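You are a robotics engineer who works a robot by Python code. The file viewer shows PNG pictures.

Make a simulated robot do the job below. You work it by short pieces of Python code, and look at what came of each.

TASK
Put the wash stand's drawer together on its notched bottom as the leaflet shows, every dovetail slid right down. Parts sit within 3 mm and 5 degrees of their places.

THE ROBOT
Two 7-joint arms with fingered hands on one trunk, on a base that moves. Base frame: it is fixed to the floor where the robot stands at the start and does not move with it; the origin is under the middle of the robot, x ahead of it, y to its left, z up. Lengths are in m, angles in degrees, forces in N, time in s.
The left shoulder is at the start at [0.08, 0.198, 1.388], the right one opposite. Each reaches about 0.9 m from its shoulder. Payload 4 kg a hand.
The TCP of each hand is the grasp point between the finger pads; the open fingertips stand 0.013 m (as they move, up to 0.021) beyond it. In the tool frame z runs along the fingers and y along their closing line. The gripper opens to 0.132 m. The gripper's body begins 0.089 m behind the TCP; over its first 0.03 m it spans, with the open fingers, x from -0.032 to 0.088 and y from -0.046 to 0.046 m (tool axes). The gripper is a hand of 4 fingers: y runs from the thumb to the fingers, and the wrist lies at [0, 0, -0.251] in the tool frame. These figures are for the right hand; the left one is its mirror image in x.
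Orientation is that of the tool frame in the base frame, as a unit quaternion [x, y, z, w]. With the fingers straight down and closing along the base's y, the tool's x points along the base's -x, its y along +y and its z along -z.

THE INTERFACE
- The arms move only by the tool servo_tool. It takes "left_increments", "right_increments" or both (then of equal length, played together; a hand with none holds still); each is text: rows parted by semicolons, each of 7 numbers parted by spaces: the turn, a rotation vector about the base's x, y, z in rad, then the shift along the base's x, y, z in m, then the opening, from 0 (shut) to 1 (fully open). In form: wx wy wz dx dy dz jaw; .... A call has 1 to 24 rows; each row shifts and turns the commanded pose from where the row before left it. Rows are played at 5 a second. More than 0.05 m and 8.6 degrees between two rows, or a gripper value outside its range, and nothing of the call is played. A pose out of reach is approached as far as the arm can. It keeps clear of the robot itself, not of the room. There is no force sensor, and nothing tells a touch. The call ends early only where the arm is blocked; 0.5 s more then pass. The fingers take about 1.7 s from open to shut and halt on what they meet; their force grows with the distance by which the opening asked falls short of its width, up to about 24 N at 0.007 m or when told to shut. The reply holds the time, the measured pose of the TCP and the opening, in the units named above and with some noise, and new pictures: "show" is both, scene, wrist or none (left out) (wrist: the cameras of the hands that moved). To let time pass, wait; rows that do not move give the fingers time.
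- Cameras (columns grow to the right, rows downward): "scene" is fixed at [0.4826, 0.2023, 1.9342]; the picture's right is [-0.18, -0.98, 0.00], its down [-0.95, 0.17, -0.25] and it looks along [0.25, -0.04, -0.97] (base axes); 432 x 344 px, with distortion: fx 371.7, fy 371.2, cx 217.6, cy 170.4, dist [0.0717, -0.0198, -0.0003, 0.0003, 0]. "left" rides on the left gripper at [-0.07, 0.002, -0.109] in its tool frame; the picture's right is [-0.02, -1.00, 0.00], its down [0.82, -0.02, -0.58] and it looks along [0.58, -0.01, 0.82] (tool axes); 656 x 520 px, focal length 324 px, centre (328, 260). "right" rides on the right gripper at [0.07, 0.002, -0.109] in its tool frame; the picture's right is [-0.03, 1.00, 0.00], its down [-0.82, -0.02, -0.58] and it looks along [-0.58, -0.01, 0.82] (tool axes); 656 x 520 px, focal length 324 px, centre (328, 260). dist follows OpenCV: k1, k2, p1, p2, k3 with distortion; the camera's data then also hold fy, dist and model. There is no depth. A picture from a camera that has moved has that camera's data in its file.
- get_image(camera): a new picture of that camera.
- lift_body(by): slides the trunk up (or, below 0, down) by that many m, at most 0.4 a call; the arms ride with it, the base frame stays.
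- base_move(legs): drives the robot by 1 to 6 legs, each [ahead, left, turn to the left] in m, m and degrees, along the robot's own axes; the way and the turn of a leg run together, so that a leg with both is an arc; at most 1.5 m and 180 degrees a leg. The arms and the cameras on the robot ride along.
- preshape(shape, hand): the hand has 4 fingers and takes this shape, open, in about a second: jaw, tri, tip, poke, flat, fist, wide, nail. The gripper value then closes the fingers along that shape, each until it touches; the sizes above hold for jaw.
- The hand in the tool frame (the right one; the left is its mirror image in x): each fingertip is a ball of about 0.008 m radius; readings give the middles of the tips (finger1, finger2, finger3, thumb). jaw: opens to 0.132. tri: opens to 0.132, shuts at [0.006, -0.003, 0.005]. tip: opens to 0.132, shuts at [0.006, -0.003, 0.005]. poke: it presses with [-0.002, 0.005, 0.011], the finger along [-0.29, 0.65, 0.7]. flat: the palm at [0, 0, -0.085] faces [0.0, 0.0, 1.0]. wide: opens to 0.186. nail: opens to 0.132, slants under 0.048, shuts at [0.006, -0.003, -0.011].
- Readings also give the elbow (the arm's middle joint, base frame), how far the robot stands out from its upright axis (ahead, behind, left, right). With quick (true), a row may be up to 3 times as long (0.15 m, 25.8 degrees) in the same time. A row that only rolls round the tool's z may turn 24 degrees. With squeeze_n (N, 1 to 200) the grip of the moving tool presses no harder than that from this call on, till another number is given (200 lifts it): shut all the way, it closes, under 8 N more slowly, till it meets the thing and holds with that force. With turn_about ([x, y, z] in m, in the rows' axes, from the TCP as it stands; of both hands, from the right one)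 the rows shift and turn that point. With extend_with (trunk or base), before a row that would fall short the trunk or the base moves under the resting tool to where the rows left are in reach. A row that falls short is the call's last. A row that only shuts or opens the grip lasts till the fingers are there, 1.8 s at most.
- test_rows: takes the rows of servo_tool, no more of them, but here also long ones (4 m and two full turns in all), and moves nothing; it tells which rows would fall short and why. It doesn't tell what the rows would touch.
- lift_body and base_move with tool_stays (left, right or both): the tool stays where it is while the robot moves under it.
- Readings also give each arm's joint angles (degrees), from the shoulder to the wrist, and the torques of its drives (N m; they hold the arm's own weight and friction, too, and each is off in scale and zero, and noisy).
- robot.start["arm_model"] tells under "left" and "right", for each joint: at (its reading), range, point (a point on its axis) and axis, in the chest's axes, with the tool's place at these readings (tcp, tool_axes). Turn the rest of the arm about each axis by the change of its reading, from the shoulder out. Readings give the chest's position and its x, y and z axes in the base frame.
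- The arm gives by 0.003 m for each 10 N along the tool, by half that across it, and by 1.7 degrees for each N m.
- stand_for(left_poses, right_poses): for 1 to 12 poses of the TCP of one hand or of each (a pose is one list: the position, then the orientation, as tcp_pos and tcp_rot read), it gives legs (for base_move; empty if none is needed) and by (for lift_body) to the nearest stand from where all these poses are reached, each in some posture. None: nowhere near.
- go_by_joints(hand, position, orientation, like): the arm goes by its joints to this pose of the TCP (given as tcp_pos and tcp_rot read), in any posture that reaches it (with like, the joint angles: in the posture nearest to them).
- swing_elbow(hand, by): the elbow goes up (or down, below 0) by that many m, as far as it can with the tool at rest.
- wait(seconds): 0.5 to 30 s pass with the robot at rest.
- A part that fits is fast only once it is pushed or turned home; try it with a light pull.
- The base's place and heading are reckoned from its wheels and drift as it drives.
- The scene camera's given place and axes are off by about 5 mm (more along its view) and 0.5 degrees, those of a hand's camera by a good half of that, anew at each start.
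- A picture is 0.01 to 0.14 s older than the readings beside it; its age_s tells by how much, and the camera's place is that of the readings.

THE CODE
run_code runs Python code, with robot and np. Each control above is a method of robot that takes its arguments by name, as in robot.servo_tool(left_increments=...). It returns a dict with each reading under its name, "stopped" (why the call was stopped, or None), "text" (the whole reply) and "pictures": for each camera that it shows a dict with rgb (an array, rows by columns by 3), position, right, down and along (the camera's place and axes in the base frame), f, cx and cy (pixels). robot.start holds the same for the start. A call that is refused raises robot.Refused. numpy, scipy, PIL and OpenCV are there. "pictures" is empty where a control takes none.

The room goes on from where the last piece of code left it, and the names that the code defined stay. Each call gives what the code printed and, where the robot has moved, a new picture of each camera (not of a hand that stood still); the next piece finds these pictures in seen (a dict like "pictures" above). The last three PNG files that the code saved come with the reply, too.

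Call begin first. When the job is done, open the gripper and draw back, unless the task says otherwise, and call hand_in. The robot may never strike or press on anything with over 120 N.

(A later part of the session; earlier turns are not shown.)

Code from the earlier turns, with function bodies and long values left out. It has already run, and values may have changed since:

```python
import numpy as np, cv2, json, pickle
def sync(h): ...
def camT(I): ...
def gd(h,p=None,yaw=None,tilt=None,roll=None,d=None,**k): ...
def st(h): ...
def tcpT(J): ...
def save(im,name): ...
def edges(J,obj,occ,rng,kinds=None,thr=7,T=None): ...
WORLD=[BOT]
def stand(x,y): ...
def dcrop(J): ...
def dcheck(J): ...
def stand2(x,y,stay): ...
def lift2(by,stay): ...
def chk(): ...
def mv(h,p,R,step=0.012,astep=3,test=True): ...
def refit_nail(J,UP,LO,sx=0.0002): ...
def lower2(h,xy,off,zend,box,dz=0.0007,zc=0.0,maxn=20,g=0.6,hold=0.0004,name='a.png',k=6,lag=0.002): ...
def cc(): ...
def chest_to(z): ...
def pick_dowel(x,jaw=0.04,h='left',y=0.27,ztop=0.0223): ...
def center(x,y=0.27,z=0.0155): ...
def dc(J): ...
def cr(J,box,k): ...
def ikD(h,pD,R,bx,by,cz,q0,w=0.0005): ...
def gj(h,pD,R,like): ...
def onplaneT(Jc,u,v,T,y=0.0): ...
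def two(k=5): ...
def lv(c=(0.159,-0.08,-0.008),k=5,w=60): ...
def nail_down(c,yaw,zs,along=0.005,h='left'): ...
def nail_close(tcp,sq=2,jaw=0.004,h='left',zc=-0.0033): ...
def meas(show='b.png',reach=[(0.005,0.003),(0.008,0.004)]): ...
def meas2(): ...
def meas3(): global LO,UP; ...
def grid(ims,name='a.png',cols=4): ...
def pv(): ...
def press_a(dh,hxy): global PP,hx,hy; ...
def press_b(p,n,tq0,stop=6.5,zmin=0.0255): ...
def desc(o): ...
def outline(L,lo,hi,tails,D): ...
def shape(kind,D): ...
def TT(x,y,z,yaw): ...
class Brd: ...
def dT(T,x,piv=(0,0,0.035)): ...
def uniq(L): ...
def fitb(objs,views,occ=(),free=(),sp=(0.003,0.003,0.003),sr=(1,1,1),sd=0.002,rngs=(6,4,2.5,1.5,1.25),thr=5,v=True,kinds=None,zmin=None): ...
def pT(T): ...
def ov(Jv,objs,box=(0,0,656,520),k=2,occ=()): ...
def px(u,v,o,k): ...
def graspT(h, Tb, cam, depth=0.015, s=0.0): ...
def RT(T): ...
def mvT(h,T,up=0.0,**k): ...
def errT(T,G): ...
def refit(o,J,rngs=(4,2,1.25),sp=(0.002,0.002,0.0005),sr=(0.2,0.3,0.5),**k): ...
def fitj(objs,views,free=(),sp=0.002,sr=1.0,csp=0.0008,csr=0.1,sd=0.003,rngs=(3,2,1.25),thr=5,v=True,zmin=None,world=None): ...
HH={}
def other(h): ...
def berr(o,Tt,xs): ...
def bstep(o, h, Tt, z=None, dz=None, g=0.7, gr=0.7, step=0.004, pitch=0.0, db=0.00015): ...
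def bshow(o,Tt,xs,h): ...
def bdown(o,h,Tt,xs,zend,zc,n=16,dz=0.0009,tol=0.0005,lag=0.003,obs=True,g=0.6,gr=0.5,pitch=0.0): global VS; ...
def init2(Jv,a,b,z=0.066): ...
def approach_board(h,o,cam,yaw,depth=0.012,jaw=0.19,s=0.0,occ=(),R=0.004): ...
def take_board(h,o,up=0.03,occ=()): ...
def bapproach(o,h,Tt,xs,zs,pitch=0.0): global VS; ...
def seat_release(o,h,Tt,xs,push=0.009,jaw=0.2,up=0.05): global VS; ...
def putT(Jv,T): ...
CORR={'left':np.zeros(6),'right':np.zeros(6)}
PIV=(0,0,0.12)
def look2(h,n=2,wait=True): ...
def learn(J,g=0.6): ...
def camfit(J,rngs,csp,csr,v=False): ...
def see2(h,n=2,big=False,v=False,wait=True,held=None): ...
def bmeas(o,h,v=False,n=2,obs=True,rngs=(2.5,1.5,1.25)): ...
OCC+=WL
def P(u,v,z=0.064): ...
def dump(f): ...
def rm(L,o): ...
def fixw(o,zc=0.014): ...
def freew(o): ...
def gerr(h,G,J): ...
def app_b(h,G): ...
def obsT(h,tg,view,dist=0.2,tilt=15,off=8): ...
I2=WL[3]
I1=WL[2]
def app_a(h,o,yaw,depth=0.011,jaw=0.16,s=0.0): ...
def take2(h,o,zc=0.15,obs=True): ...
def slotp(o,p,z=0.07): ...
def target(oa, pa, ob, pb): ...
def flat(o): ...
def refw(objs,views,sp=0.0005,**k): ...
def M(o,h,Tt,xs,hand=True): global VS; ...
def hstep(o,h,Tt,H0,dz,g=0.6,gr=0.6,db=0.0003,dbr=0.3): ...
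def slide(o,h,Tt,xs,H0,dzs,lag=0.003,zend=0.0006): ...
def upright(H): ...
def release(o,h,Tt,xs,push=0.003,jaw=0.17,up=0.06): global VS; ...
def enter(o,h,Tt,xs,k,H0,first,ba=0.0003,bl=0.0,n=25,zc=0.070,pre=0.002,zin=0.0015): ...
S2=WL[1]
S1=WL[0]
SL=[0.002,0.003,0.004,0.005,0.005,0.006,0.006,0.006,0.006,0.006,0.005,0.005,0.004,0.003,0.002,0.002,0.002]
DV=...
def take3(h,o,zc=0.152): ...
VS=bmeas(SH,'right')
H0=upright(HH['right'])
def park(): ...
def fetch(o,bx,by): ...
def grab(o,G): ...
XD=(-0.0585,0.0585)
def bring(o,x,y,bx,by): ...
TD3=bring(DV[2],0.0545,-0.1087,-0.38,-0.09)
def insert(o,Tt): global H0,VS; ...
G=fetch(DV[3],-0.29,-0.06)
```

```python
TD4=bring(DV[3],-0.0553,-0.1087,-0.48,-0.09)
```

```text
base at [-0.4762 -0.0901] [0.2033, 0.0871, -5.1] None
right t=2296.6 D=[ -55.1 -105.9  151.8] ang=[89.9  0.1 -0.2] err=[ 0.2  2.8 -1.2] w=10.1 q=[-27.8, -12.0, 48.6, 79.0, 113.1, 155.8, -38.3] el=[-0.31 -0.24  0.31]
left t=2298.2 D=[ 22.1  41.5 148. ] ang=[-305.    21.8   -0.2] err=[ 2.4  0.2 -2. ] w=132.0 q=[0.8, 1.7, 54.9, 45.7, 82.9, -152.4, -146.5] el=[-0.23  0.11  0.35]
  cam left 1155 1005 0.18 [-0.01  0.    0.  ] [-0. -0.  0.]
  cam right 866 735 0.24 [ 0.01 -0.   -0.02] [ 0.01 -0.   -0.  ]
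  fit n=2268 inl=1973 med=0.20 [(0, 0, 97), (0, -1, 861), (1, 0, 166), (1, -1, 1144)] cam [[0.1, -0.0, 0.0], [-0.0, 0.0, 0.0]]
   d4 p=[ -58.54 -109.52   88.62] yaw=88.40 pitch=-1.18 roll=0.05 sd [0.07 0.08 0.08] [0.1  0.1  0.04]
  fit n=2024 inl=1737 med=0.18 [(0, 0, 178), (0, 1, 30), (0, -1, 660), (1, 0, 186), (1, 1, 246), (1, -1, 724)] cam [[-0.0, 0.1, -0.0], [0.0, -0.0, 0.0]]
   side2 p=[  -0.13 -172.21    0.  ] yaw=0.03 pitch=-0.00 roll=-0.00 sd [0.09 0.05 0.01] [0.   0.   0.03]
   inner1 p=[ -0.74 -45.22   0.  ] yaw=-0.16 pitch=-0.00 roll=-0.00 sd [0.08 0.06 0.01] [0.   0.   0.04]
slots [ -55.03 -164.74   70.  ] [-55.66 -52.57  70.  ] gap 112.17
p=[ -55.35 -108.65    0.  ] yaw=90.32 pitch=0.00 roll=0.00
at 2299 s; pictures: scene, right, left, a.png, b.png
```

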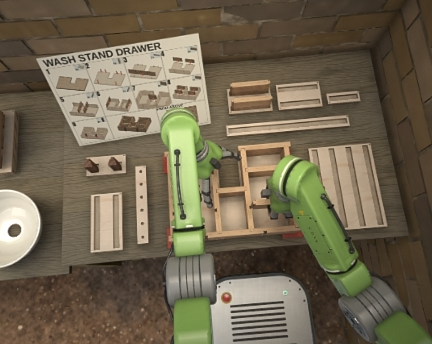

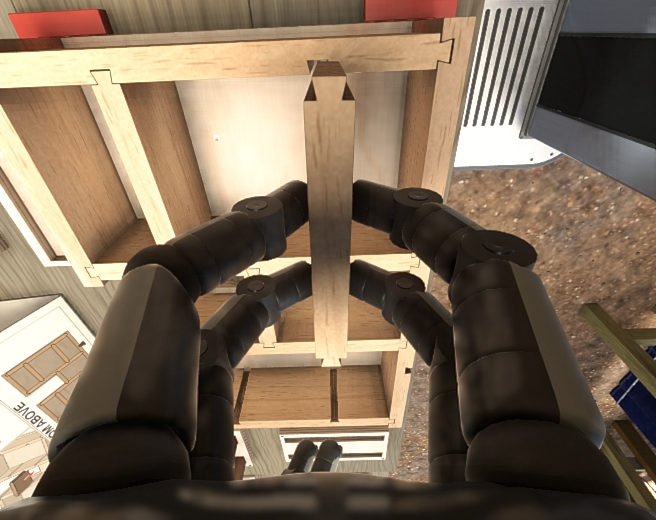

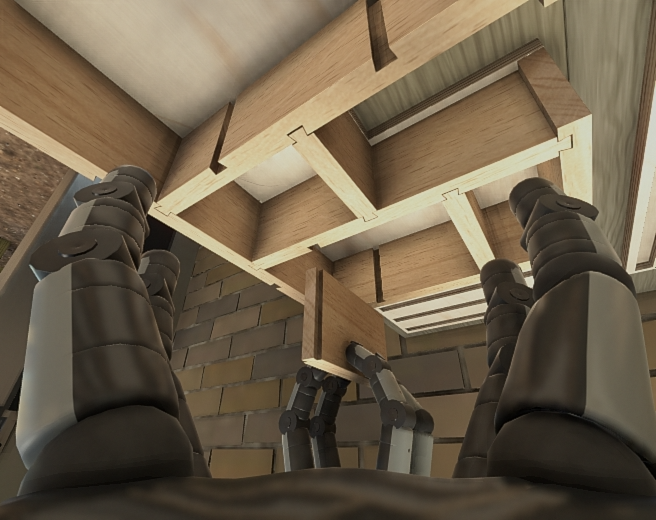

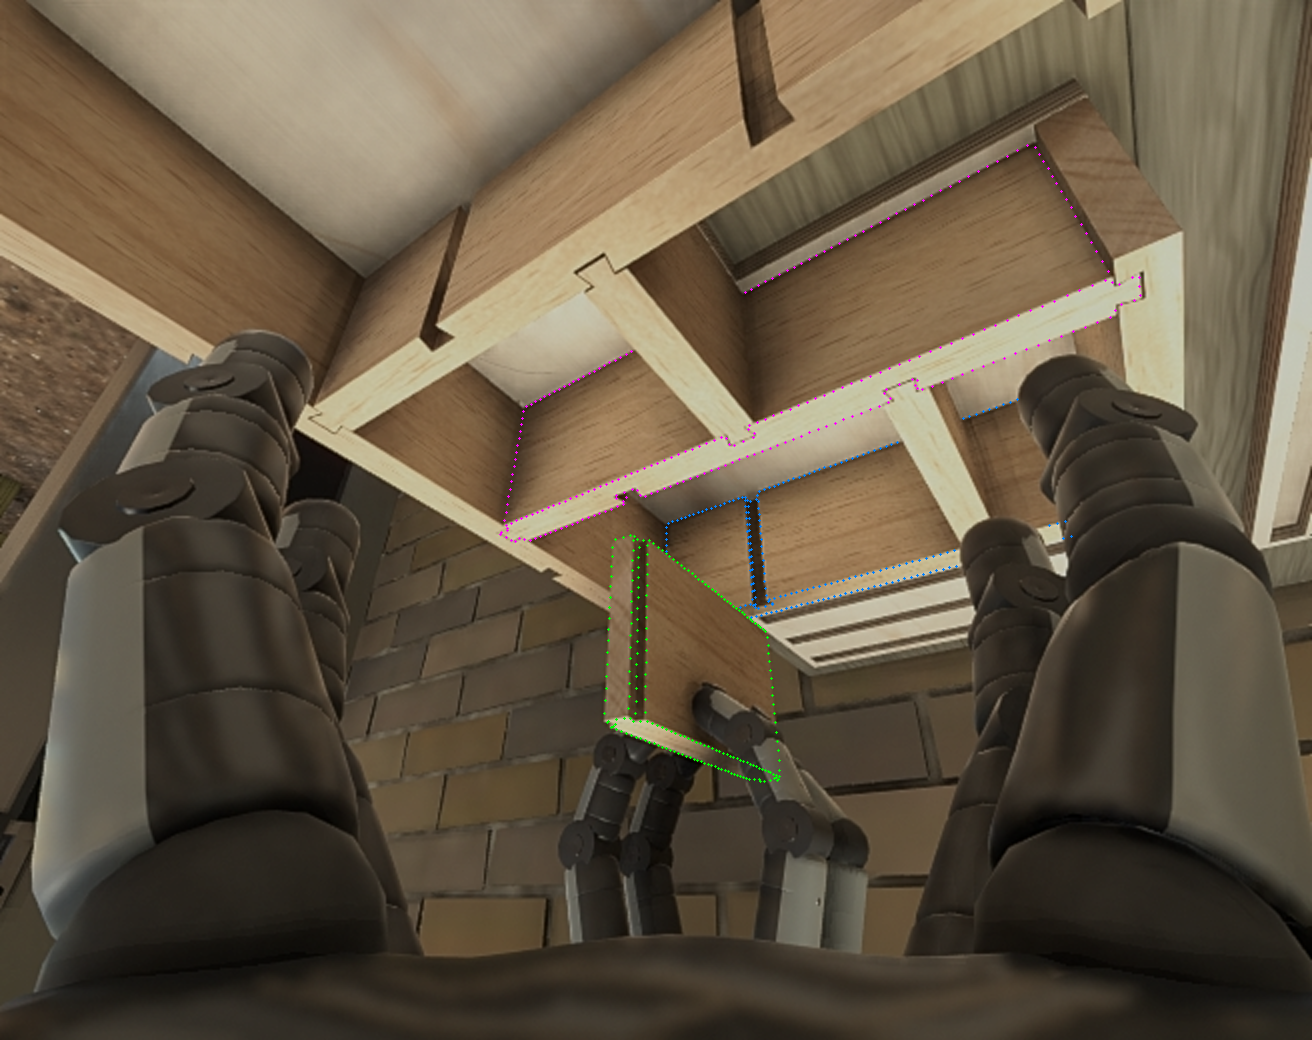

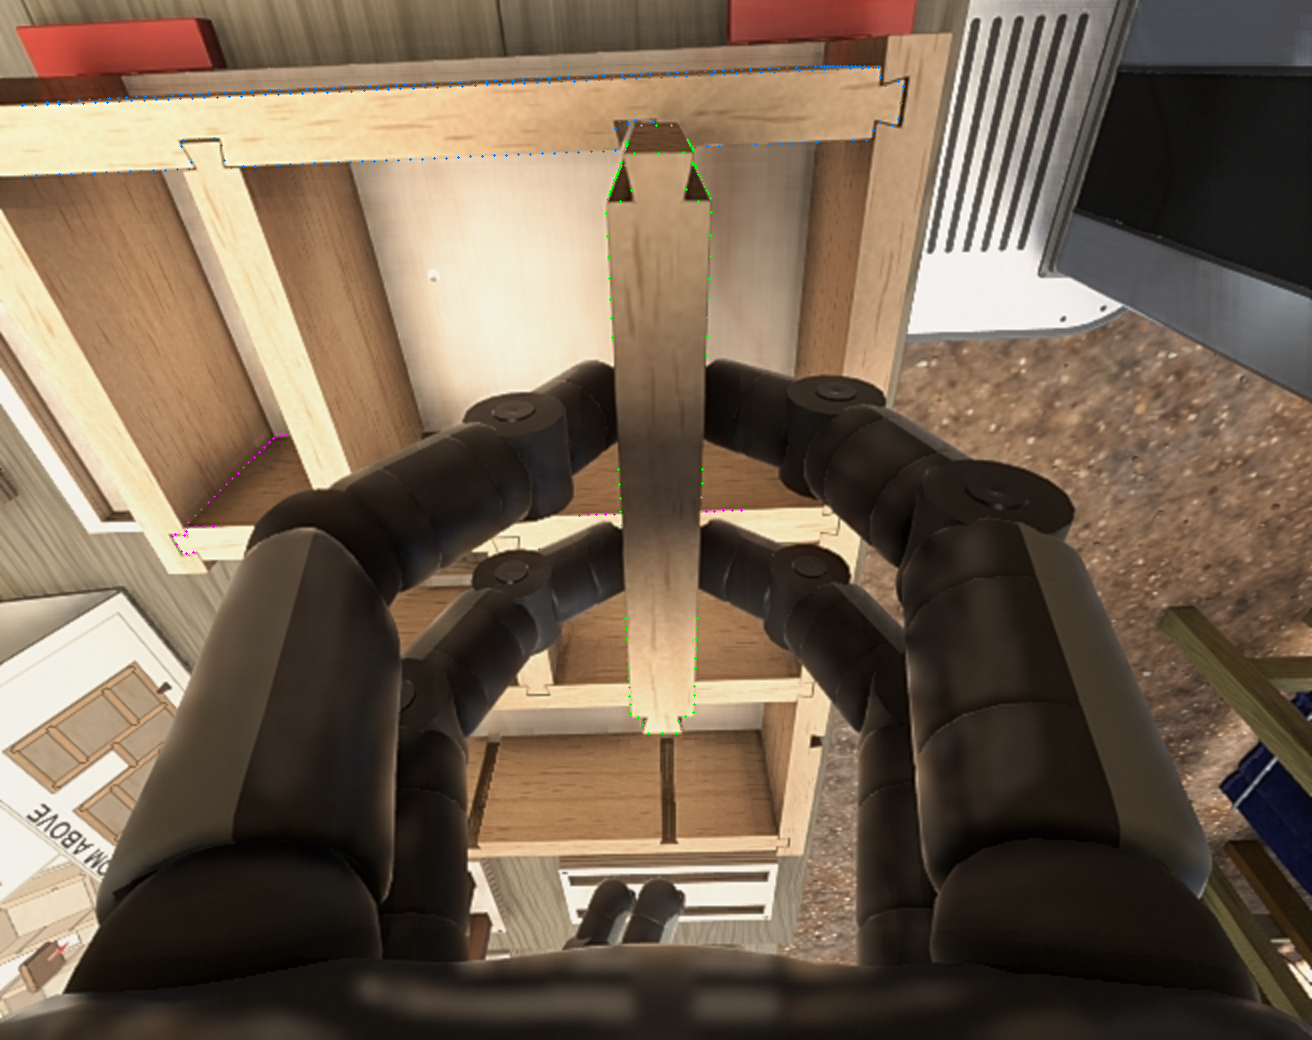

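```python
print(insert(DV[3],TD4))
```

```text
[[-5.26, -0.85, 87.9], [-1.59, -0.91, 90.0]] roll 0.15 [10.1 15.3  5.8]
   [[-0.32, 0.41, 81.38], [-0.46, 0.34, 85.19]] roll 0.05 [ 9.5 15.5  5.8]
   [[-0.33, 0.67, 75.7], [-0.37, 0.61, 79.67]] roll -0.01 [10.  15.5  6. ]
   [[0.28, -0.62, 74.28], [0.23, -0.65, 77.13]] roll -0.39 [ 9.5 15.4  5.7]
   [[0.28, -1.23, 72.64], [0.19, -1.26, 75.27]] roll -0.37 [10.  15.3  6.2] hand lean(x,y) [-0.29 -0.37]
   [[0.32, -0.44, 71.16], [0.27, -0.47, 73.9]] roll -0.40 [ 9.9 15.3  6. ] hand lean(x,y) [-0.29 -0.35]
   [[0.38, -0.34, 70.19], [0.35, -0.38, 73.18]] roll -0.43 [ 9.6 15.5  6.1] hand lean(x,y) [-0.3  -0.37]
   [[-0.47, 0.37, 69.25], [-0.86, 0.32, 72.37]] roll -0.22 [ 9.8 15.2  5.7] hand lean(x,y) [-0.25 -0.39]
   [[-0.49, 0.38, 69.27], [-0.86, 0.34, 72.42]] roll -0.20 [ 9.5 15.3  5.8] hand lean(x,y) [-0.24 -0.39]
   [[0.13, -0.31, 68.26], [-0.03, -0.35, 71.43]] roll -0.05 [10.2 15.7  5.7] hand lean(x,y) [-0.24 -0.38]
  end 0 in
   [[0.02, -0.01, 67.51], [-0.08, -0.05, 70.46]] roll 0.05 [10.8 15.6  6. ] hand lean(x,y) [-0.25 -0.39]
   [[-0.04, -0.24, 65.89], [-0.16, -0.29, 69.27]] roll -0.06 [ 9.3 14.5  6.1] hand lean(x,y) [-0.33 -0.44]
   [[-0.03, 0.03, 65.32], [-0.12, -0.01, 68.61]] roll -0.08 [10.  14.8  5.9] hand lean(x,y) [-0.29 -0.36]
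   [[-0.14, 0.45, 64.57], [-0.19, 0.41, 67.66]] roll 0.01 [ 9.9 15.4  6. ] hand lean(x,y) [-0.27 -0.34]
  end 1 in
   [[-0.16, 0.69, 62.6], [0.03, 0.65, 65.65]] roll -0.10 [ 9.9 15.2  5.8] hand lean(x,y) [-0.29 -0.31]
   [[-0.2, 0.62, 60.96], [-0.0, 0.59, 63.48]] roll -0.13 [ 9.9 15.2  5.7] hand lean(x,y) [-0.35 -0.26]
   [[-0.28, 0.67, 56.65], [-0.05, 0.63, 59.47]] roll 0.43 [10.4 15.5  6. ] hand lean(x,y) [ 0.2  -0.26]
   [[-0.29, 0.51, 52.25], [-0.13, 0.49, 54.7]] roll 0.31 [10.4 15.   5.8] hand lean(x,y) [ 0.18 -0.27]
   [[-0.29, 0.73, 46.42], [-0.13, 0.7, 49.22]] roll 0.32 [10.1 15.4  5.8] hand lean(x,y) [ 0.21 -0.28]
   [[-0.26, 0.66, 40.86], [-0.19, 0.63, 43.38]] roll 0.33 [ 9.4 14.5  5.8] hand lean(x,y) [ 0.21 -0.28]
   [[-0.35, 0.63, 34.6], [-0.3, 0.59, 37.67]] roll 0.39 [ 9.2 13.8  5.4] hand lean(x,y) [ 0.21 -0.31]
   [[-0.37, 0.71, 28.81], [-0.36, 0.68, 31.37]] roll 0.44 [10.1 14.6  5.9] hand lean(x,y) [ 0.26 -0.23]
   [[-0.36, 0.48, 23.24], [-0.34, 0.47, 25.16]] roll 0.45 [10.1 14.5  5.6] hand lean(x,y) [ 0.25 -0.21]
   [[-0.48, 0.51, 17.59], [-0.46, 0.49, 19.5]] roll 0.59 [ 9.6 14.3  6.1] hand lean(x,y) [0.2  0.01]
   [[-0.38, 0.45, 12.82], [-0.48, 0.44, 14.5]] roll 0.56 [10.2 14.1  6.2] hand lean(x,y) [0.23 0.05]
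   [[-0.26, 0.45, 7.2], [-0.31, 0.44, 8.56]] roll 0.42 [10.4 14.4  6. ] hand lean(x,y) [0.22 0.08]
   [[-0.15, -0.43, 2.89], [-0.41, -0.45, 4.33]] roll 0.42 [ 9.8 13.8  5.8] hand lean(x,y) [ 0.28 -0.05]
   [[0.07, 0.1, 0.43], [-0.15, 0.1, 1.13]] roll 0.27 [10.3 14.8  5.6] hand lean(x,y) [0.29 0.12]
   [[0.04, 0.28, 0.21], [-0.12, 0.28, 0.55]] roll 0.30 [ 9.6 13.4  5.7] hand lean(x,y) [0.28 0.21]
   [[0.04, 0.45, 0.18], [-0.05, 0.44, 0.74]] roll 0.34 [ 8.1 11.4  4.5] hand lean(x,y) [0.25 0.18]
  fit n=2375 inl=1923 med=0.23 [(0, 0, 88), (0, -1, 1045), (1, 0, 113), (1, -1, 1129)] cam [[0.0, -0.0, -0.0], [0.0, -0.0, -0.0]]
   d4 p=[ -55.62 -108.46   -0.03] yaw=90.34 pitch=-0.08 roll=0.29 sd [0.11 0.14 0.13] [0.15 0.17 0.07]
[[-0.24, 0.19, -0.11], [-0.3, 0.19, 0.05]]
True
at 2338 s; pictures: scene, right, a.png
```

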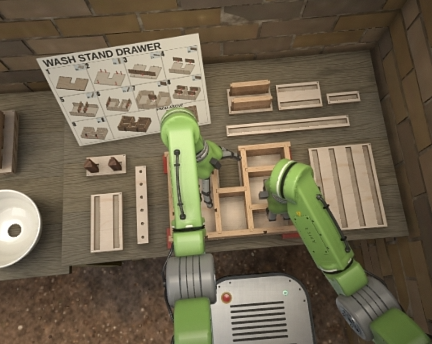

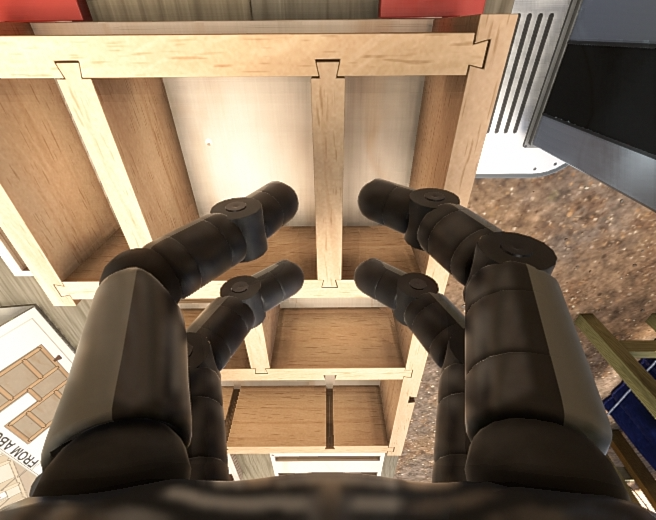

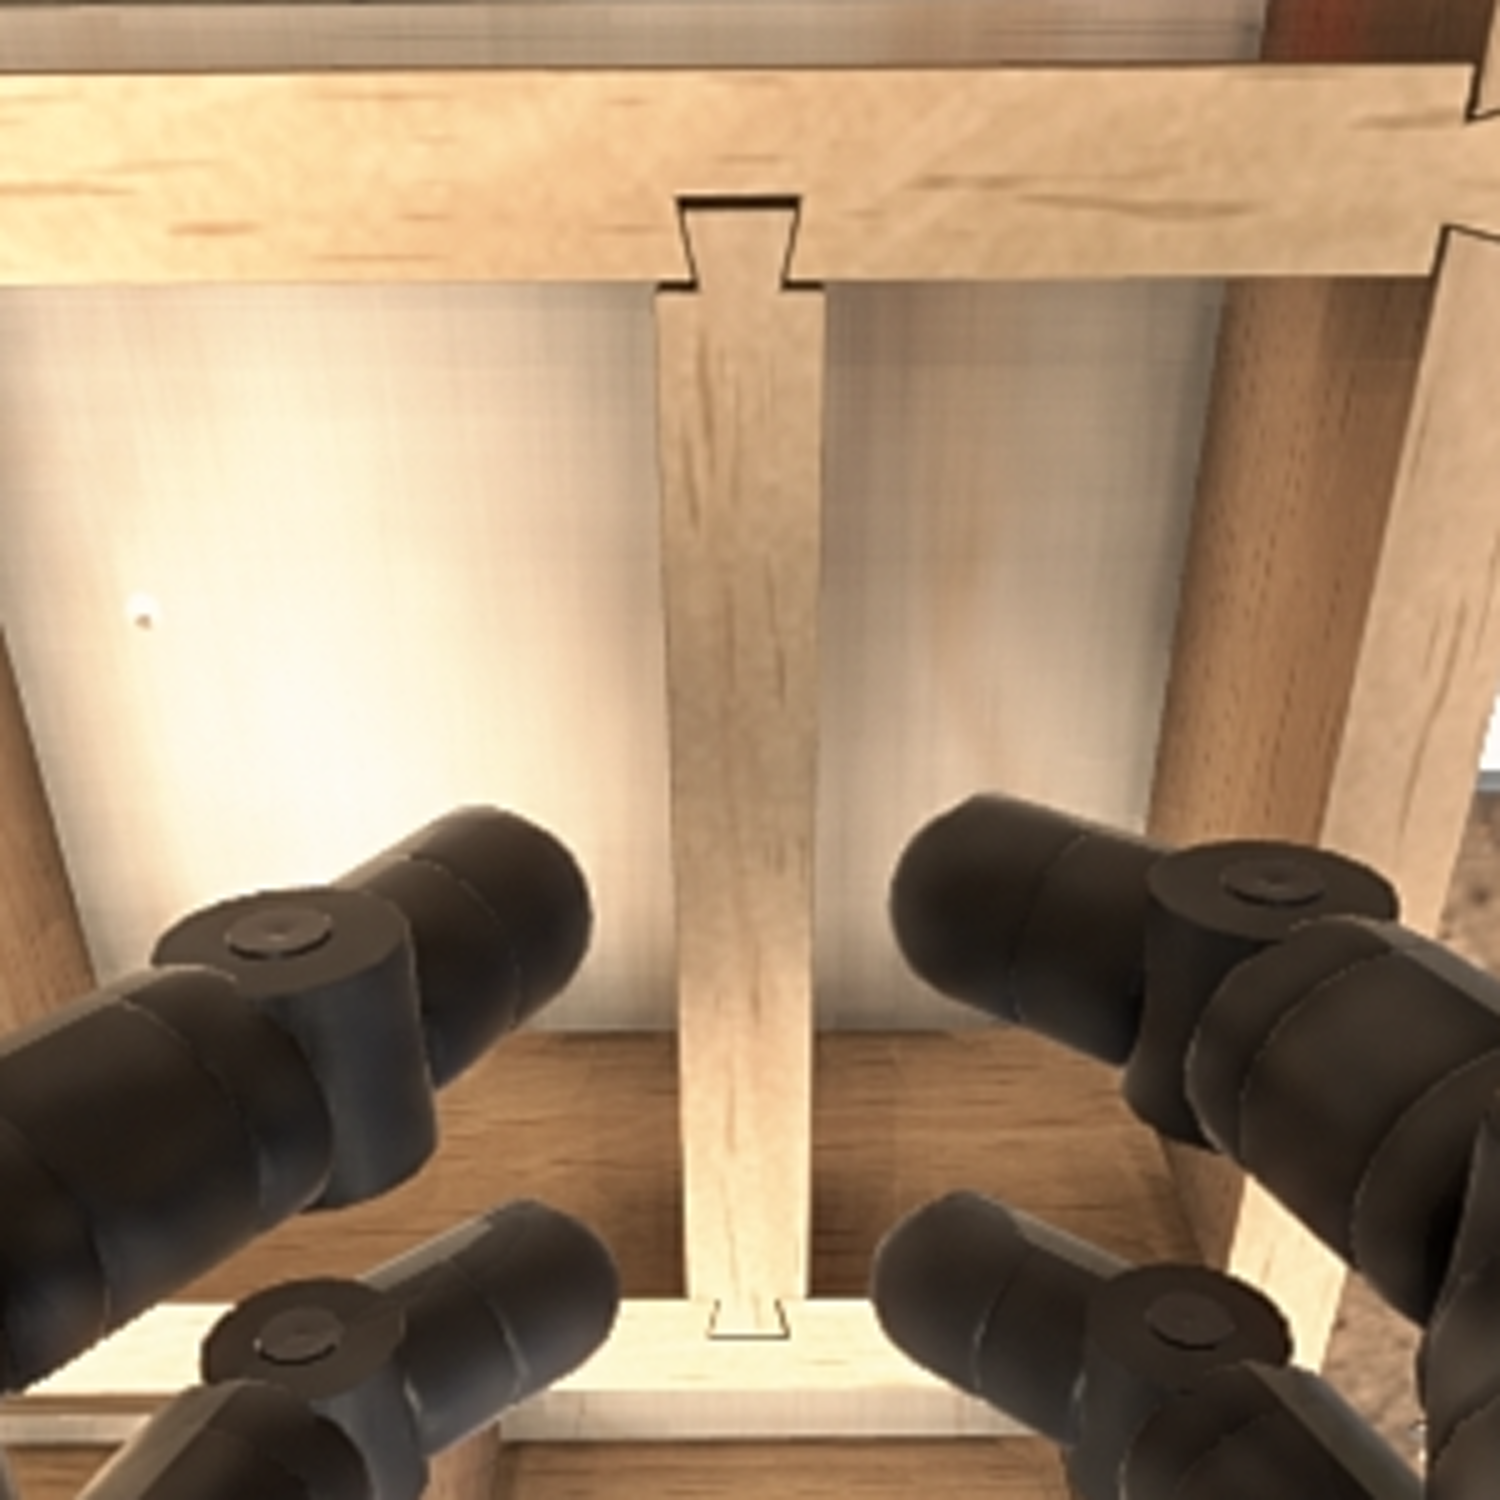

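```python
G=fetch(DV[0],-0.33,0.05)
grab(DV[0],G)
```

```text
base at [-0.333   0.0493] [0.3598, 0.2114, -4.7] None
  cam left 1844 1653 0.17 [ 0.01 -0.01 -0.02] [-0.    0.01 -0.  ]
  cam right 699 562 0.30 [ 0.01  0.   -0.  ] [-0.  0.  0.]
  cam right 361 259 0.35 [ 0.01 -0.9  -0.37] [-0.11  0.15  0.06]
  cam right 301 198 0.37 [ 0.27 -0.36 -0.55] [0.01 0.11 0.08]
  grasp err [  0.    0.7 -41. ] [0.   0.24 0.3 ]
right t=2350.4 D=[283.7 -80.1  98.6] ang=[90.6 -0.   0.5] err=[5.1 9.2 0.9] w=22.1 q=[-6.5, 28.9, 16.1, 56.8, 135.3, 126.3, -37.9] el=[-0.02 -0.12  0.33]
  cam right 173 133 0.26 [ 0.14 -0.08 -0.29] [ 0.06  0.01 -0.11]
  grasp err [ -0.    0.6 -40.9] [-0.05  0.26  0.44]
  cam right 186 134 0.33 [ 0.55  0.42 -0.6 ] [ 0.04  0.   -0.14]
  grasp err [ -0.3   0.4 -24.2] [-0.1  -0.02 -0.23]
  cam right 184 131 0.35 [-0.23  0.5   0.59] [0.06 0.01 0.06]
  grasp err [ -0.2  -0.2 -11.2] [ 0.04 -0.21  0.1 ]
  cam right 179 123 0.33 [ 0.03 -0.61 -0.29] [0.06 0.   0.11]
  grasp err [0.1 0.  0.2] [ 0.01 -0.14  0.1 ]
right t=2355.5 D=[283.  -79.   58.6] ang=[90.8  0.1  0.2] err=[ 4.5 10.4  0.9] w=22.1 q=[-6.6, 31.3, 10.3, 54.5, 140.1, 118.1, -33.1] el=[-0.03 -0.12  0.32]
right t=2358.2 D=[283.  -79.   58.3] ang=[90.8  0.1  0.2] err=[ 4.5 10.4  0.6] w=11.4 q=[-6.6, 31.3, 10.3, 54.5, 140.1, 118.0, -33.1] el=[-0.03 -0.12  0.32]
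  fit n=106 inl=89 med=0.19 [(0, 0, 106)] cam [[-0.0, -0.0, -0.0]]
   d1 p=[279.14 -87.96  88.91] yaw=89.92 pitch=-0.64 roll=-0.14 sd [0.07 0.1  0.21] [0.15 0.13 0.05]
[[-1.     -0.0012  0.0084 -0.001 ]
 [-0.0011  1.      0.0066 -0.0005]
 [-0.0084  0.0066 -0.9999  0.0634]
 [ 0.      0.      0.      1.    ]]
right t=2362.1 D=[283.1 -79.5 152.4] ang=[90.8 -0.   0.2] err=[ 4.6 10.1  0.4] w=11.4 q=[-6.5, 27.9, 24.4, 57.3, 125.3, 140.9, -48.0] el=[-0.02 -0.12  0.33]
at 2362 s; pictures: scene, right, left, a.png, b.png
```

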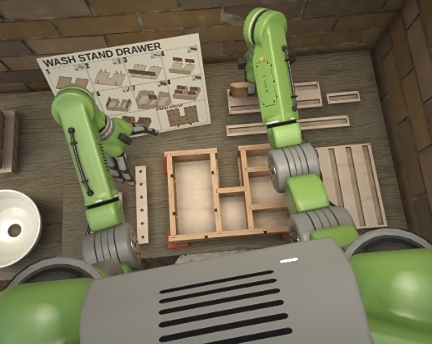

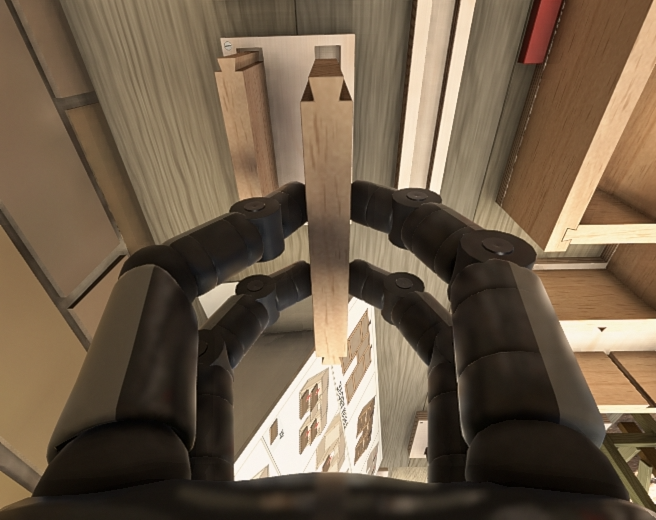

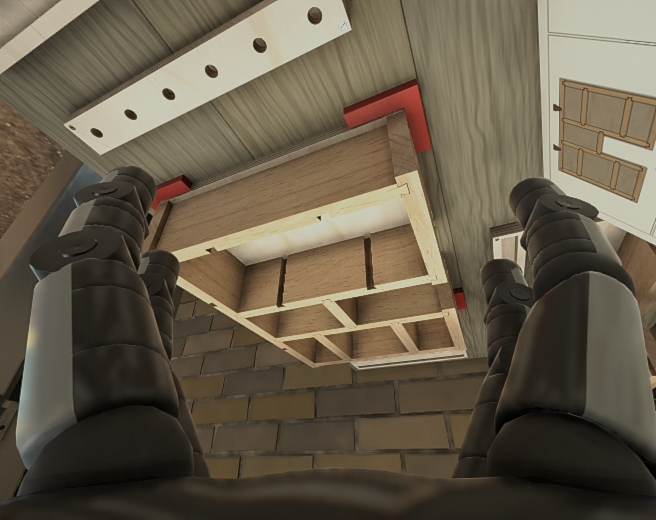

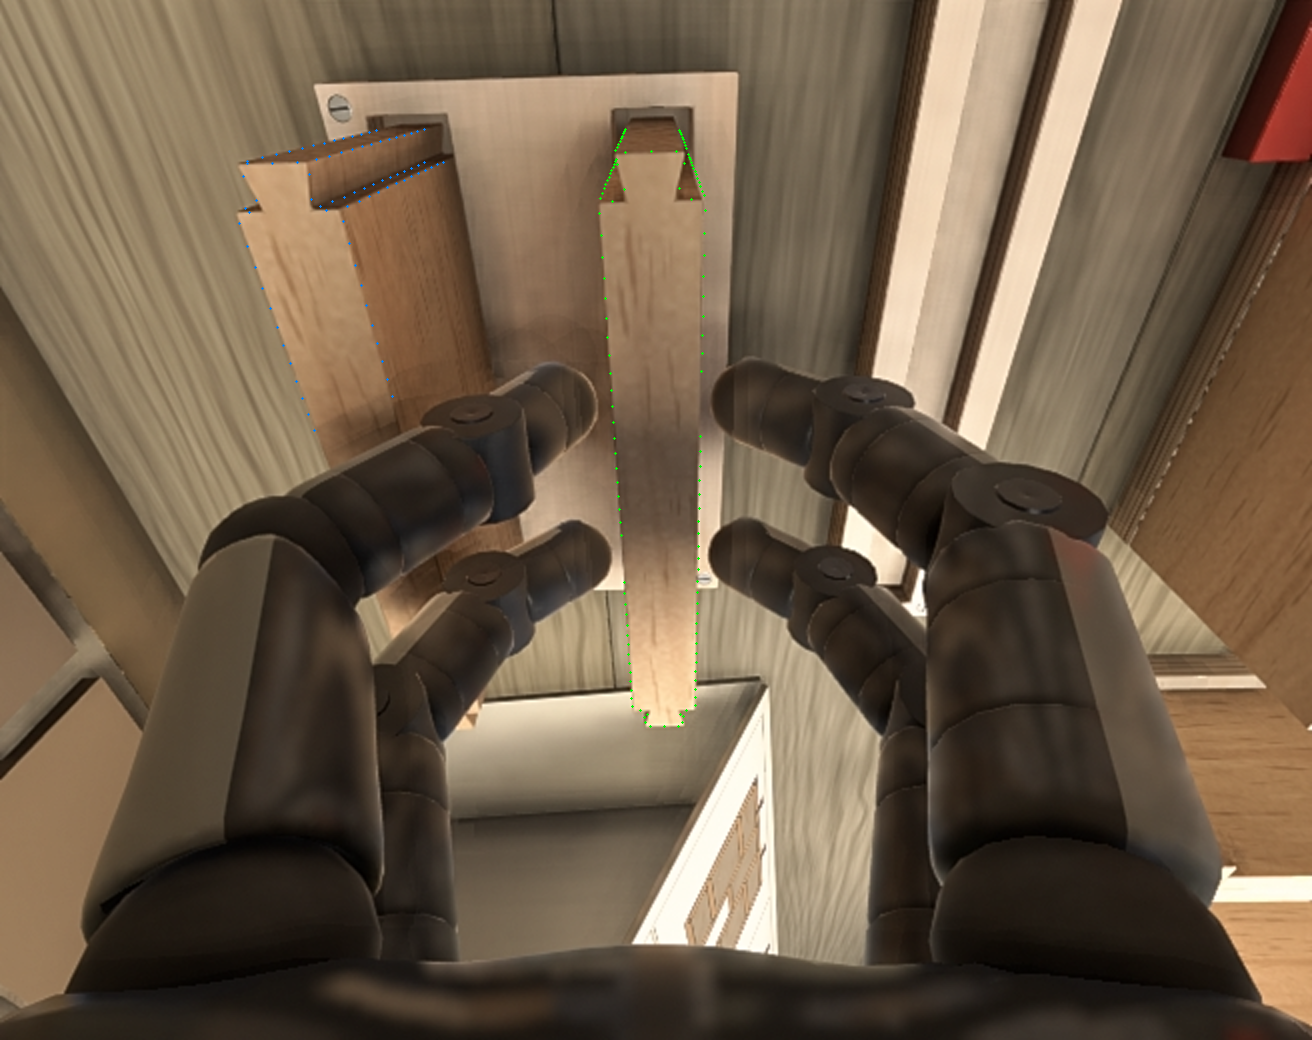

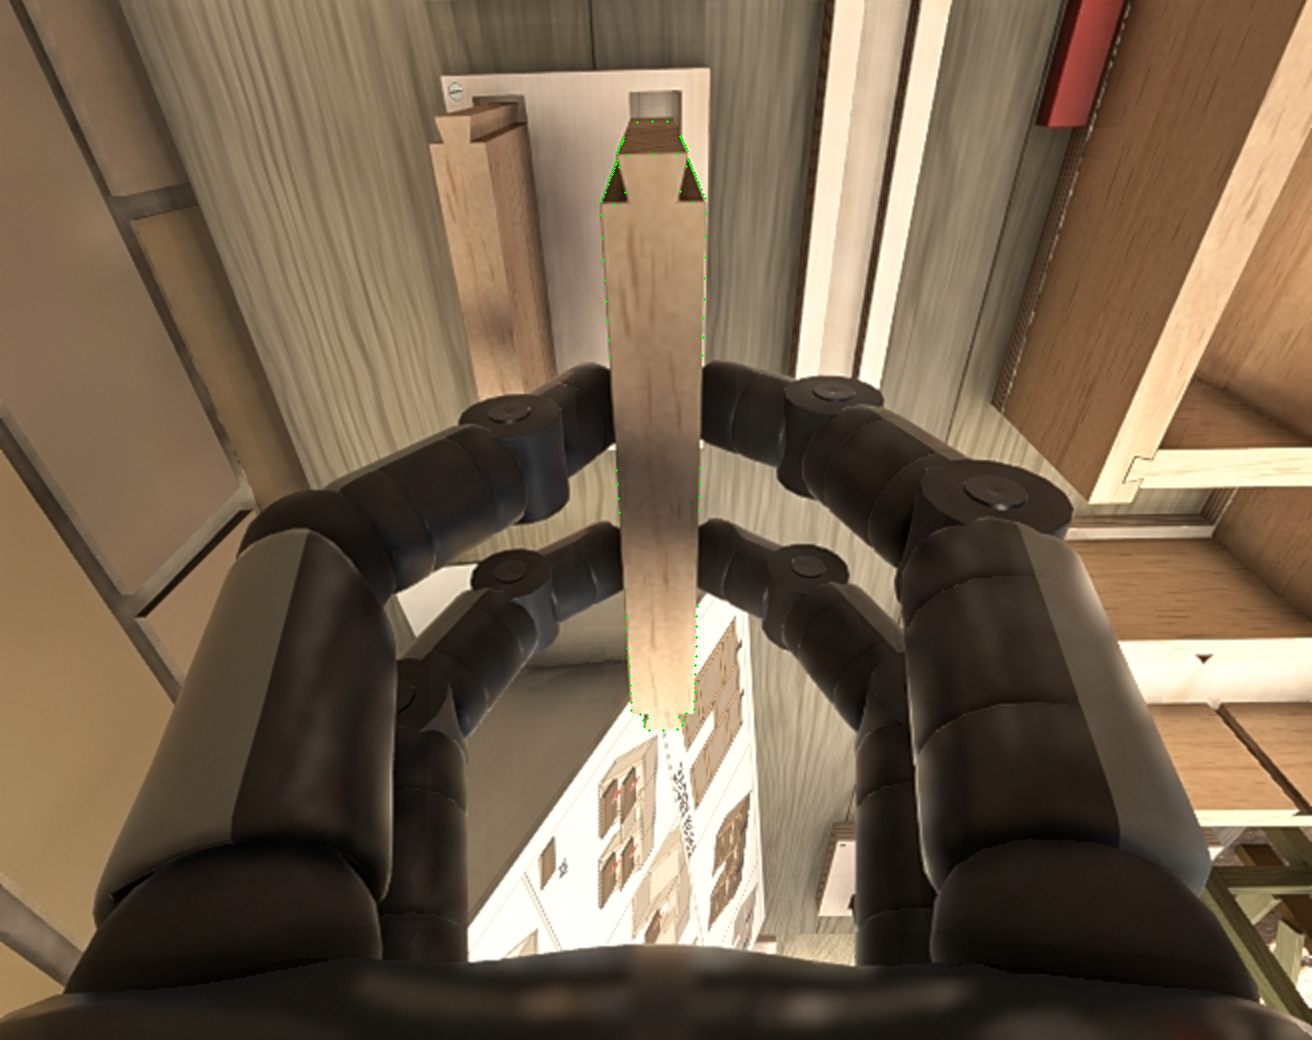

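```python
TD1=bring(DV[0],0.0545,0.1087,-0.39,0.115)
```

```text
base at [-0.3865  0.1133] [0.313, 0.2804, -4.8] None
right t=2368.7 D=[ 56.  106.6 151.1] ang=[89.9 -0.2 -0.3] err=[ 1.5 -2.1 -1.9] w=11.4 q=[-26.4, -6.1, 45.2, 75.9, 115.6, 153.4, -37.1] el=[-0.2  -0.03  0.31]
left t=2370.5 D=[129.9 255.6 149.1] ang=[-305.    21.7   -0.2] err=[ 0.4 -3.1 -0.9] w=132.0 q=[1.0, 8.5, 52.0, 39.8, 78.7, -147.9, -151.5] el=[-0.13  0.32  0.37]
  cam left 1406 1198 0.17 [-0.01 -0.    0.  ] [ 0. -0. -0.]
  cam right 298 270 0.17 [-0.01  0.02  0.01] [-0.01 -0.01  0.  ]
  fit n=1886 inl=1649 med=0.16 [(0, 0, 100), (0, -1, 299), (1, 0, 132), (1, -1, 1355)] cam [[0.3, 0.0, -0.2], [-0.0, 0.0, 0.1]]
   d1 p=[55.32 94.45 87.8 ] yaw=88.68 pitch=-0.56 roll=-0.22 sd [0.09 0.13 0.1 ] [0.11 0.11 0.05]
  fit n=1678 inl=1460 med=0.15 [(0, 0, 93), (0, 1, 6), (0, -1, 208), (1, 0, 263), (1, 1, 242), (1, -1, 866)] cam [[-0.1, 0.0, 0.1], [0.0, 0.0, -0.2]]
   inner2 p=[-0.71 44.85  0.  ] yaw=-179.92 pitch=0.00 roll=-0.00 sd [0.11 0.12 0.01] [0.   0.   0.05]
   side1 p=[ -0.37 172.44  -0.  ] yaw=179.93 pitch=-0.00 roll=0.00 sd [0.16 0.08 0.01] [0.   0.   0.05]
slots [54.18 52.43 70.  ] [ 54.52 164.88  70.  ] gap 112.45
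p=[ 54.35 108.65   0.  ] yaw=89.83 pitch=0.00 roll=0.00
at 2372 s; pictures: scene, right, left, a.png, b.png
```

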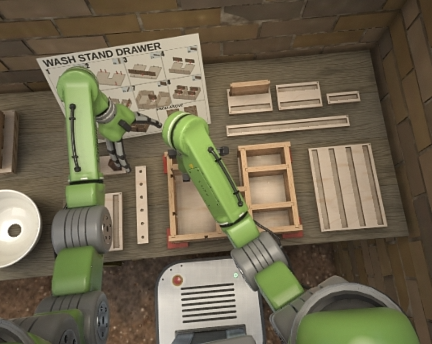

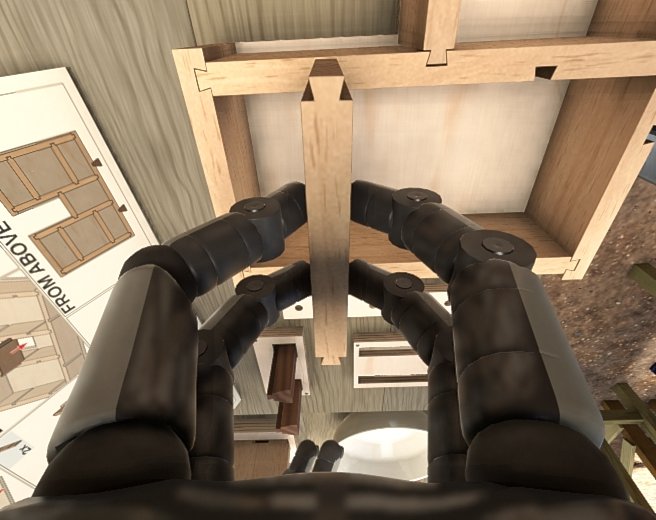

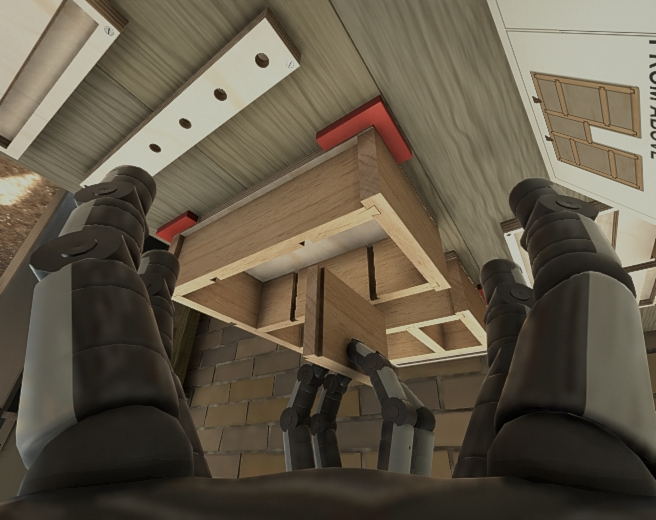

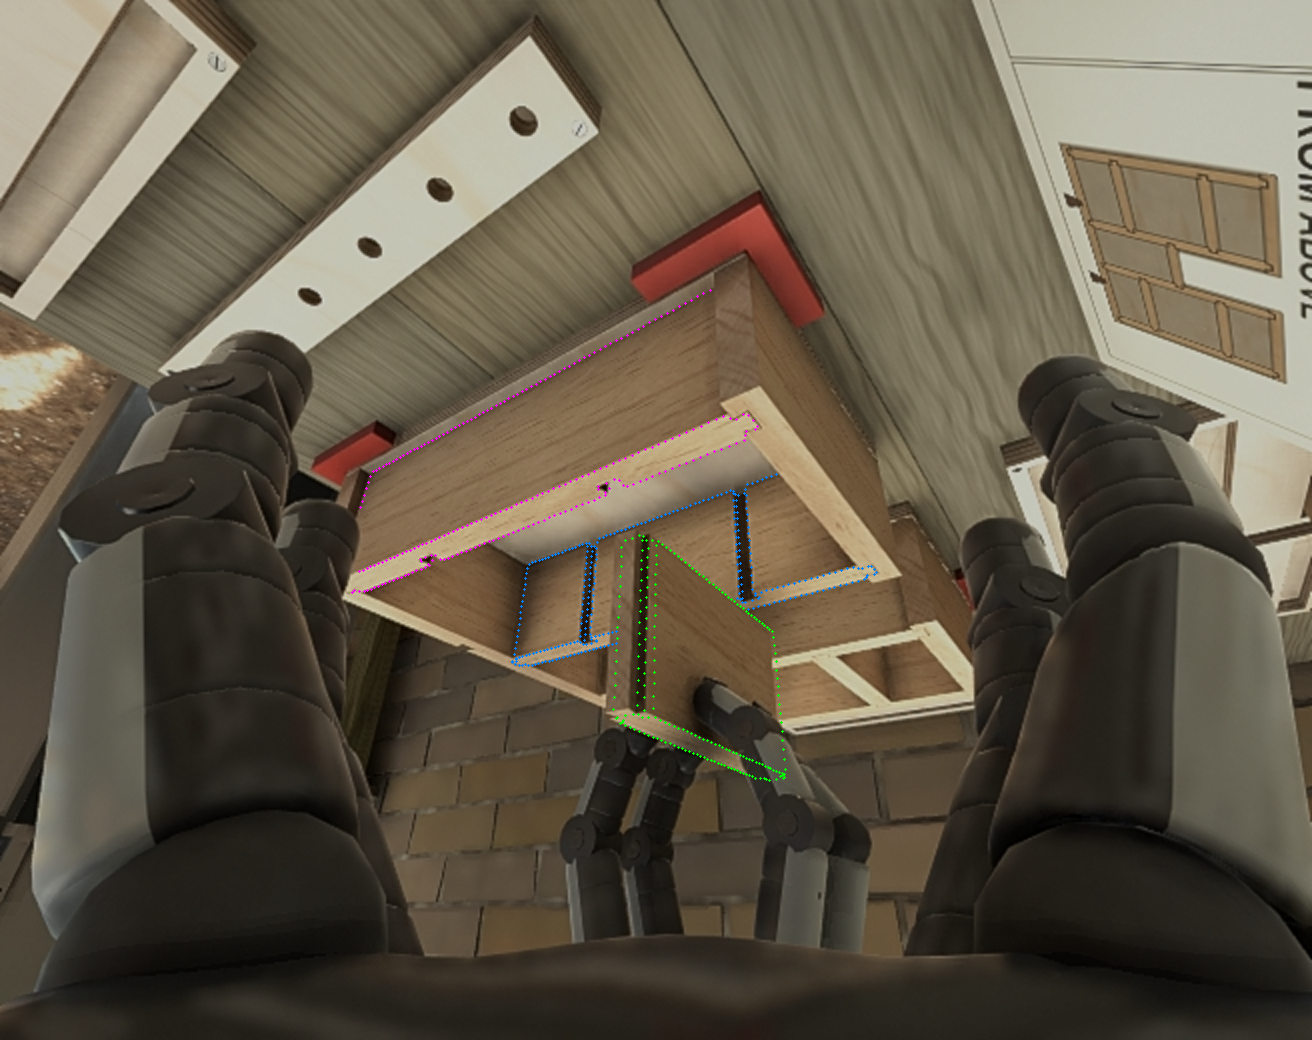

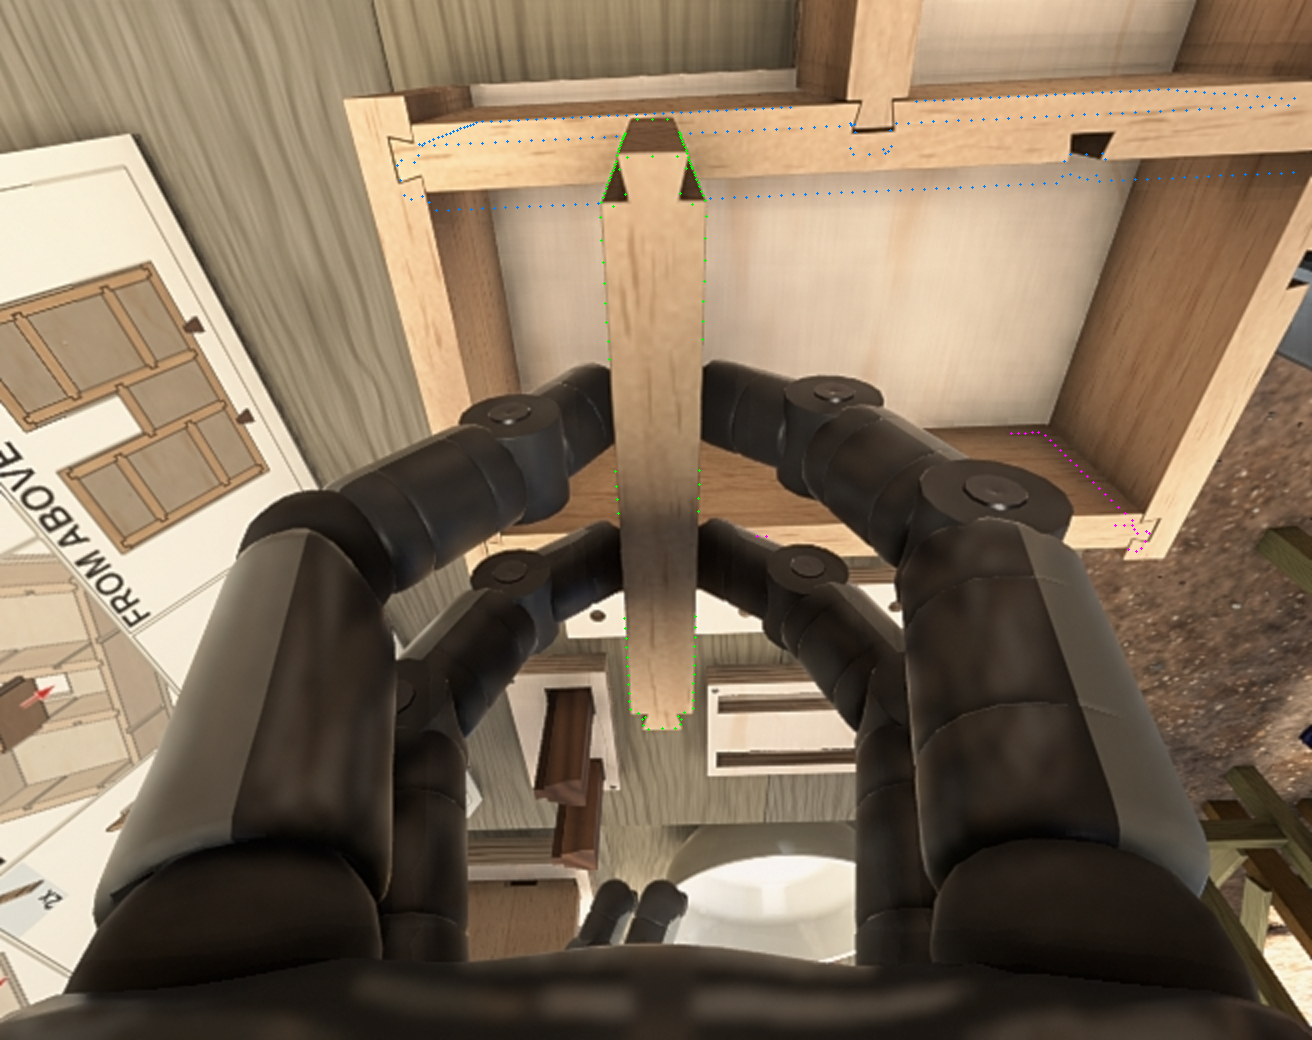

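```python
def score(J):
    oc=uniq(WORLD+OCC); return sum(len(edges(J,o,oc,1.0,thr=7)[0]) for o in WORLD)
def see3(h,held=None):
    J=look2(h,2); C0=camT(J); best=None
    for d in ((0,0),(0,0.004),(0,-0.004),(0.004,0),(-0.004,0)):
        putT(J,dT(C0,np.r_[d,0,0,0,0],piv=PIV))
        if held is not None: held.T=tcpT(J)@HH[h]
        camfit(J,(4,2.5,1.5,1.25),0.003,0.2); s=score(J); print('   start',d,s,np.round(tcpT(J)[:3,3]*1000,1))
        if best is None or s>best[0]: best=(s,camT(J))
    putT(J,best[1])
    if held is not None: held.T=tcpT(J)@HH[h]
    camfit(J,(2,1.25),0.001,0.1,True); learn(J,1.0)
    if held is not None: held.T=tcpT(J)@HH[h]
    return J
o=DV[0]
CORR['right'][:]=CORR['left']
JR=see3('right',o); JL=see2('left',2,v=True)
fitj([o],[JR,JL],rngs=(5,3,2,1.25),sp=0.002,sr=0.7)
HH['right']=np.linalg.inv(tcpT(JR))@o.T
refw([I2,S1],[JR,JL])
TD1=target(I2,(0.0545,0.0527),S1,(0.0545,0.1647)); print(pT(TD1))
save(ov(JL,[o,I2,S1],k=2),'a.png'); save(ov(JR,[o,I2,S1],k=2),'b.png')
```

```text
start (0, 0) 561 [ 54.8  98.  151.1]
   start (0, 0.004) 279 [ 54.6 101.  151.3]
   start (0, -0.004) 248 [ 59.1  93.2 154.2]
   start (0.004, 0) 279 [ 63.3  98.1 151. ]
   start (-0.004, 0) 563 [ 54.8  98.  151.1]
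  cam right 562 499 0.22 [ 0.02 -0.01 -0.01] [0.   0.01 0.  ]
  cam left 1357 1177 0.15 [-0.1   0.04 -0.09] [-0.02 -0.   -0.01]
  fit n=2202 inl=1934 med=0.16 [(0, 0, 104), (0, -1, 562), (1, 0, 178), (1, -1, 1358)] cam [[0.0, 0.0, -0.0], [0.0, -0.0, 0.0]]
   d1 p=[55.12 99.08 88.06] yaw=88.73 pitch=-0.39 roll=-0.09 sd [0.07 0.08 0.08] [0.1  0.09 0.04]
  fit n=1942 inl=1694 med=0.17 [(0, 0, 243), (0, 1, 32), (0, -1, 289), (1, 0, 267), (1, 1, 241), (1, -1, 870)] cam [[-0.1, 0.1, 0.0], [-0.0, 0.0, -0.1]]
   inner2 p=[-0.79 44.93  0.  ] yaw=-179.86 pitch=0.00 roll=-0.00 sd [0.08 0.05 0.01] [0.   0.   0.03]
   side1 p=[ -0.51 172.48   0.  ] yaw=179.95 pitch=-0.00 roll=0.00 sd [0.14 0.07 0.01] [0.   0.   0.04]
slots [54.09 52.56 70.  ] [ 54.39 164.93  70.  ] gap 112.37
p=[ 54.24 108.75   0.  ] yaw=89.85 pitch=0.00 roll=0.00
at 2373 s; pictures: scene, a.png, b.png
```

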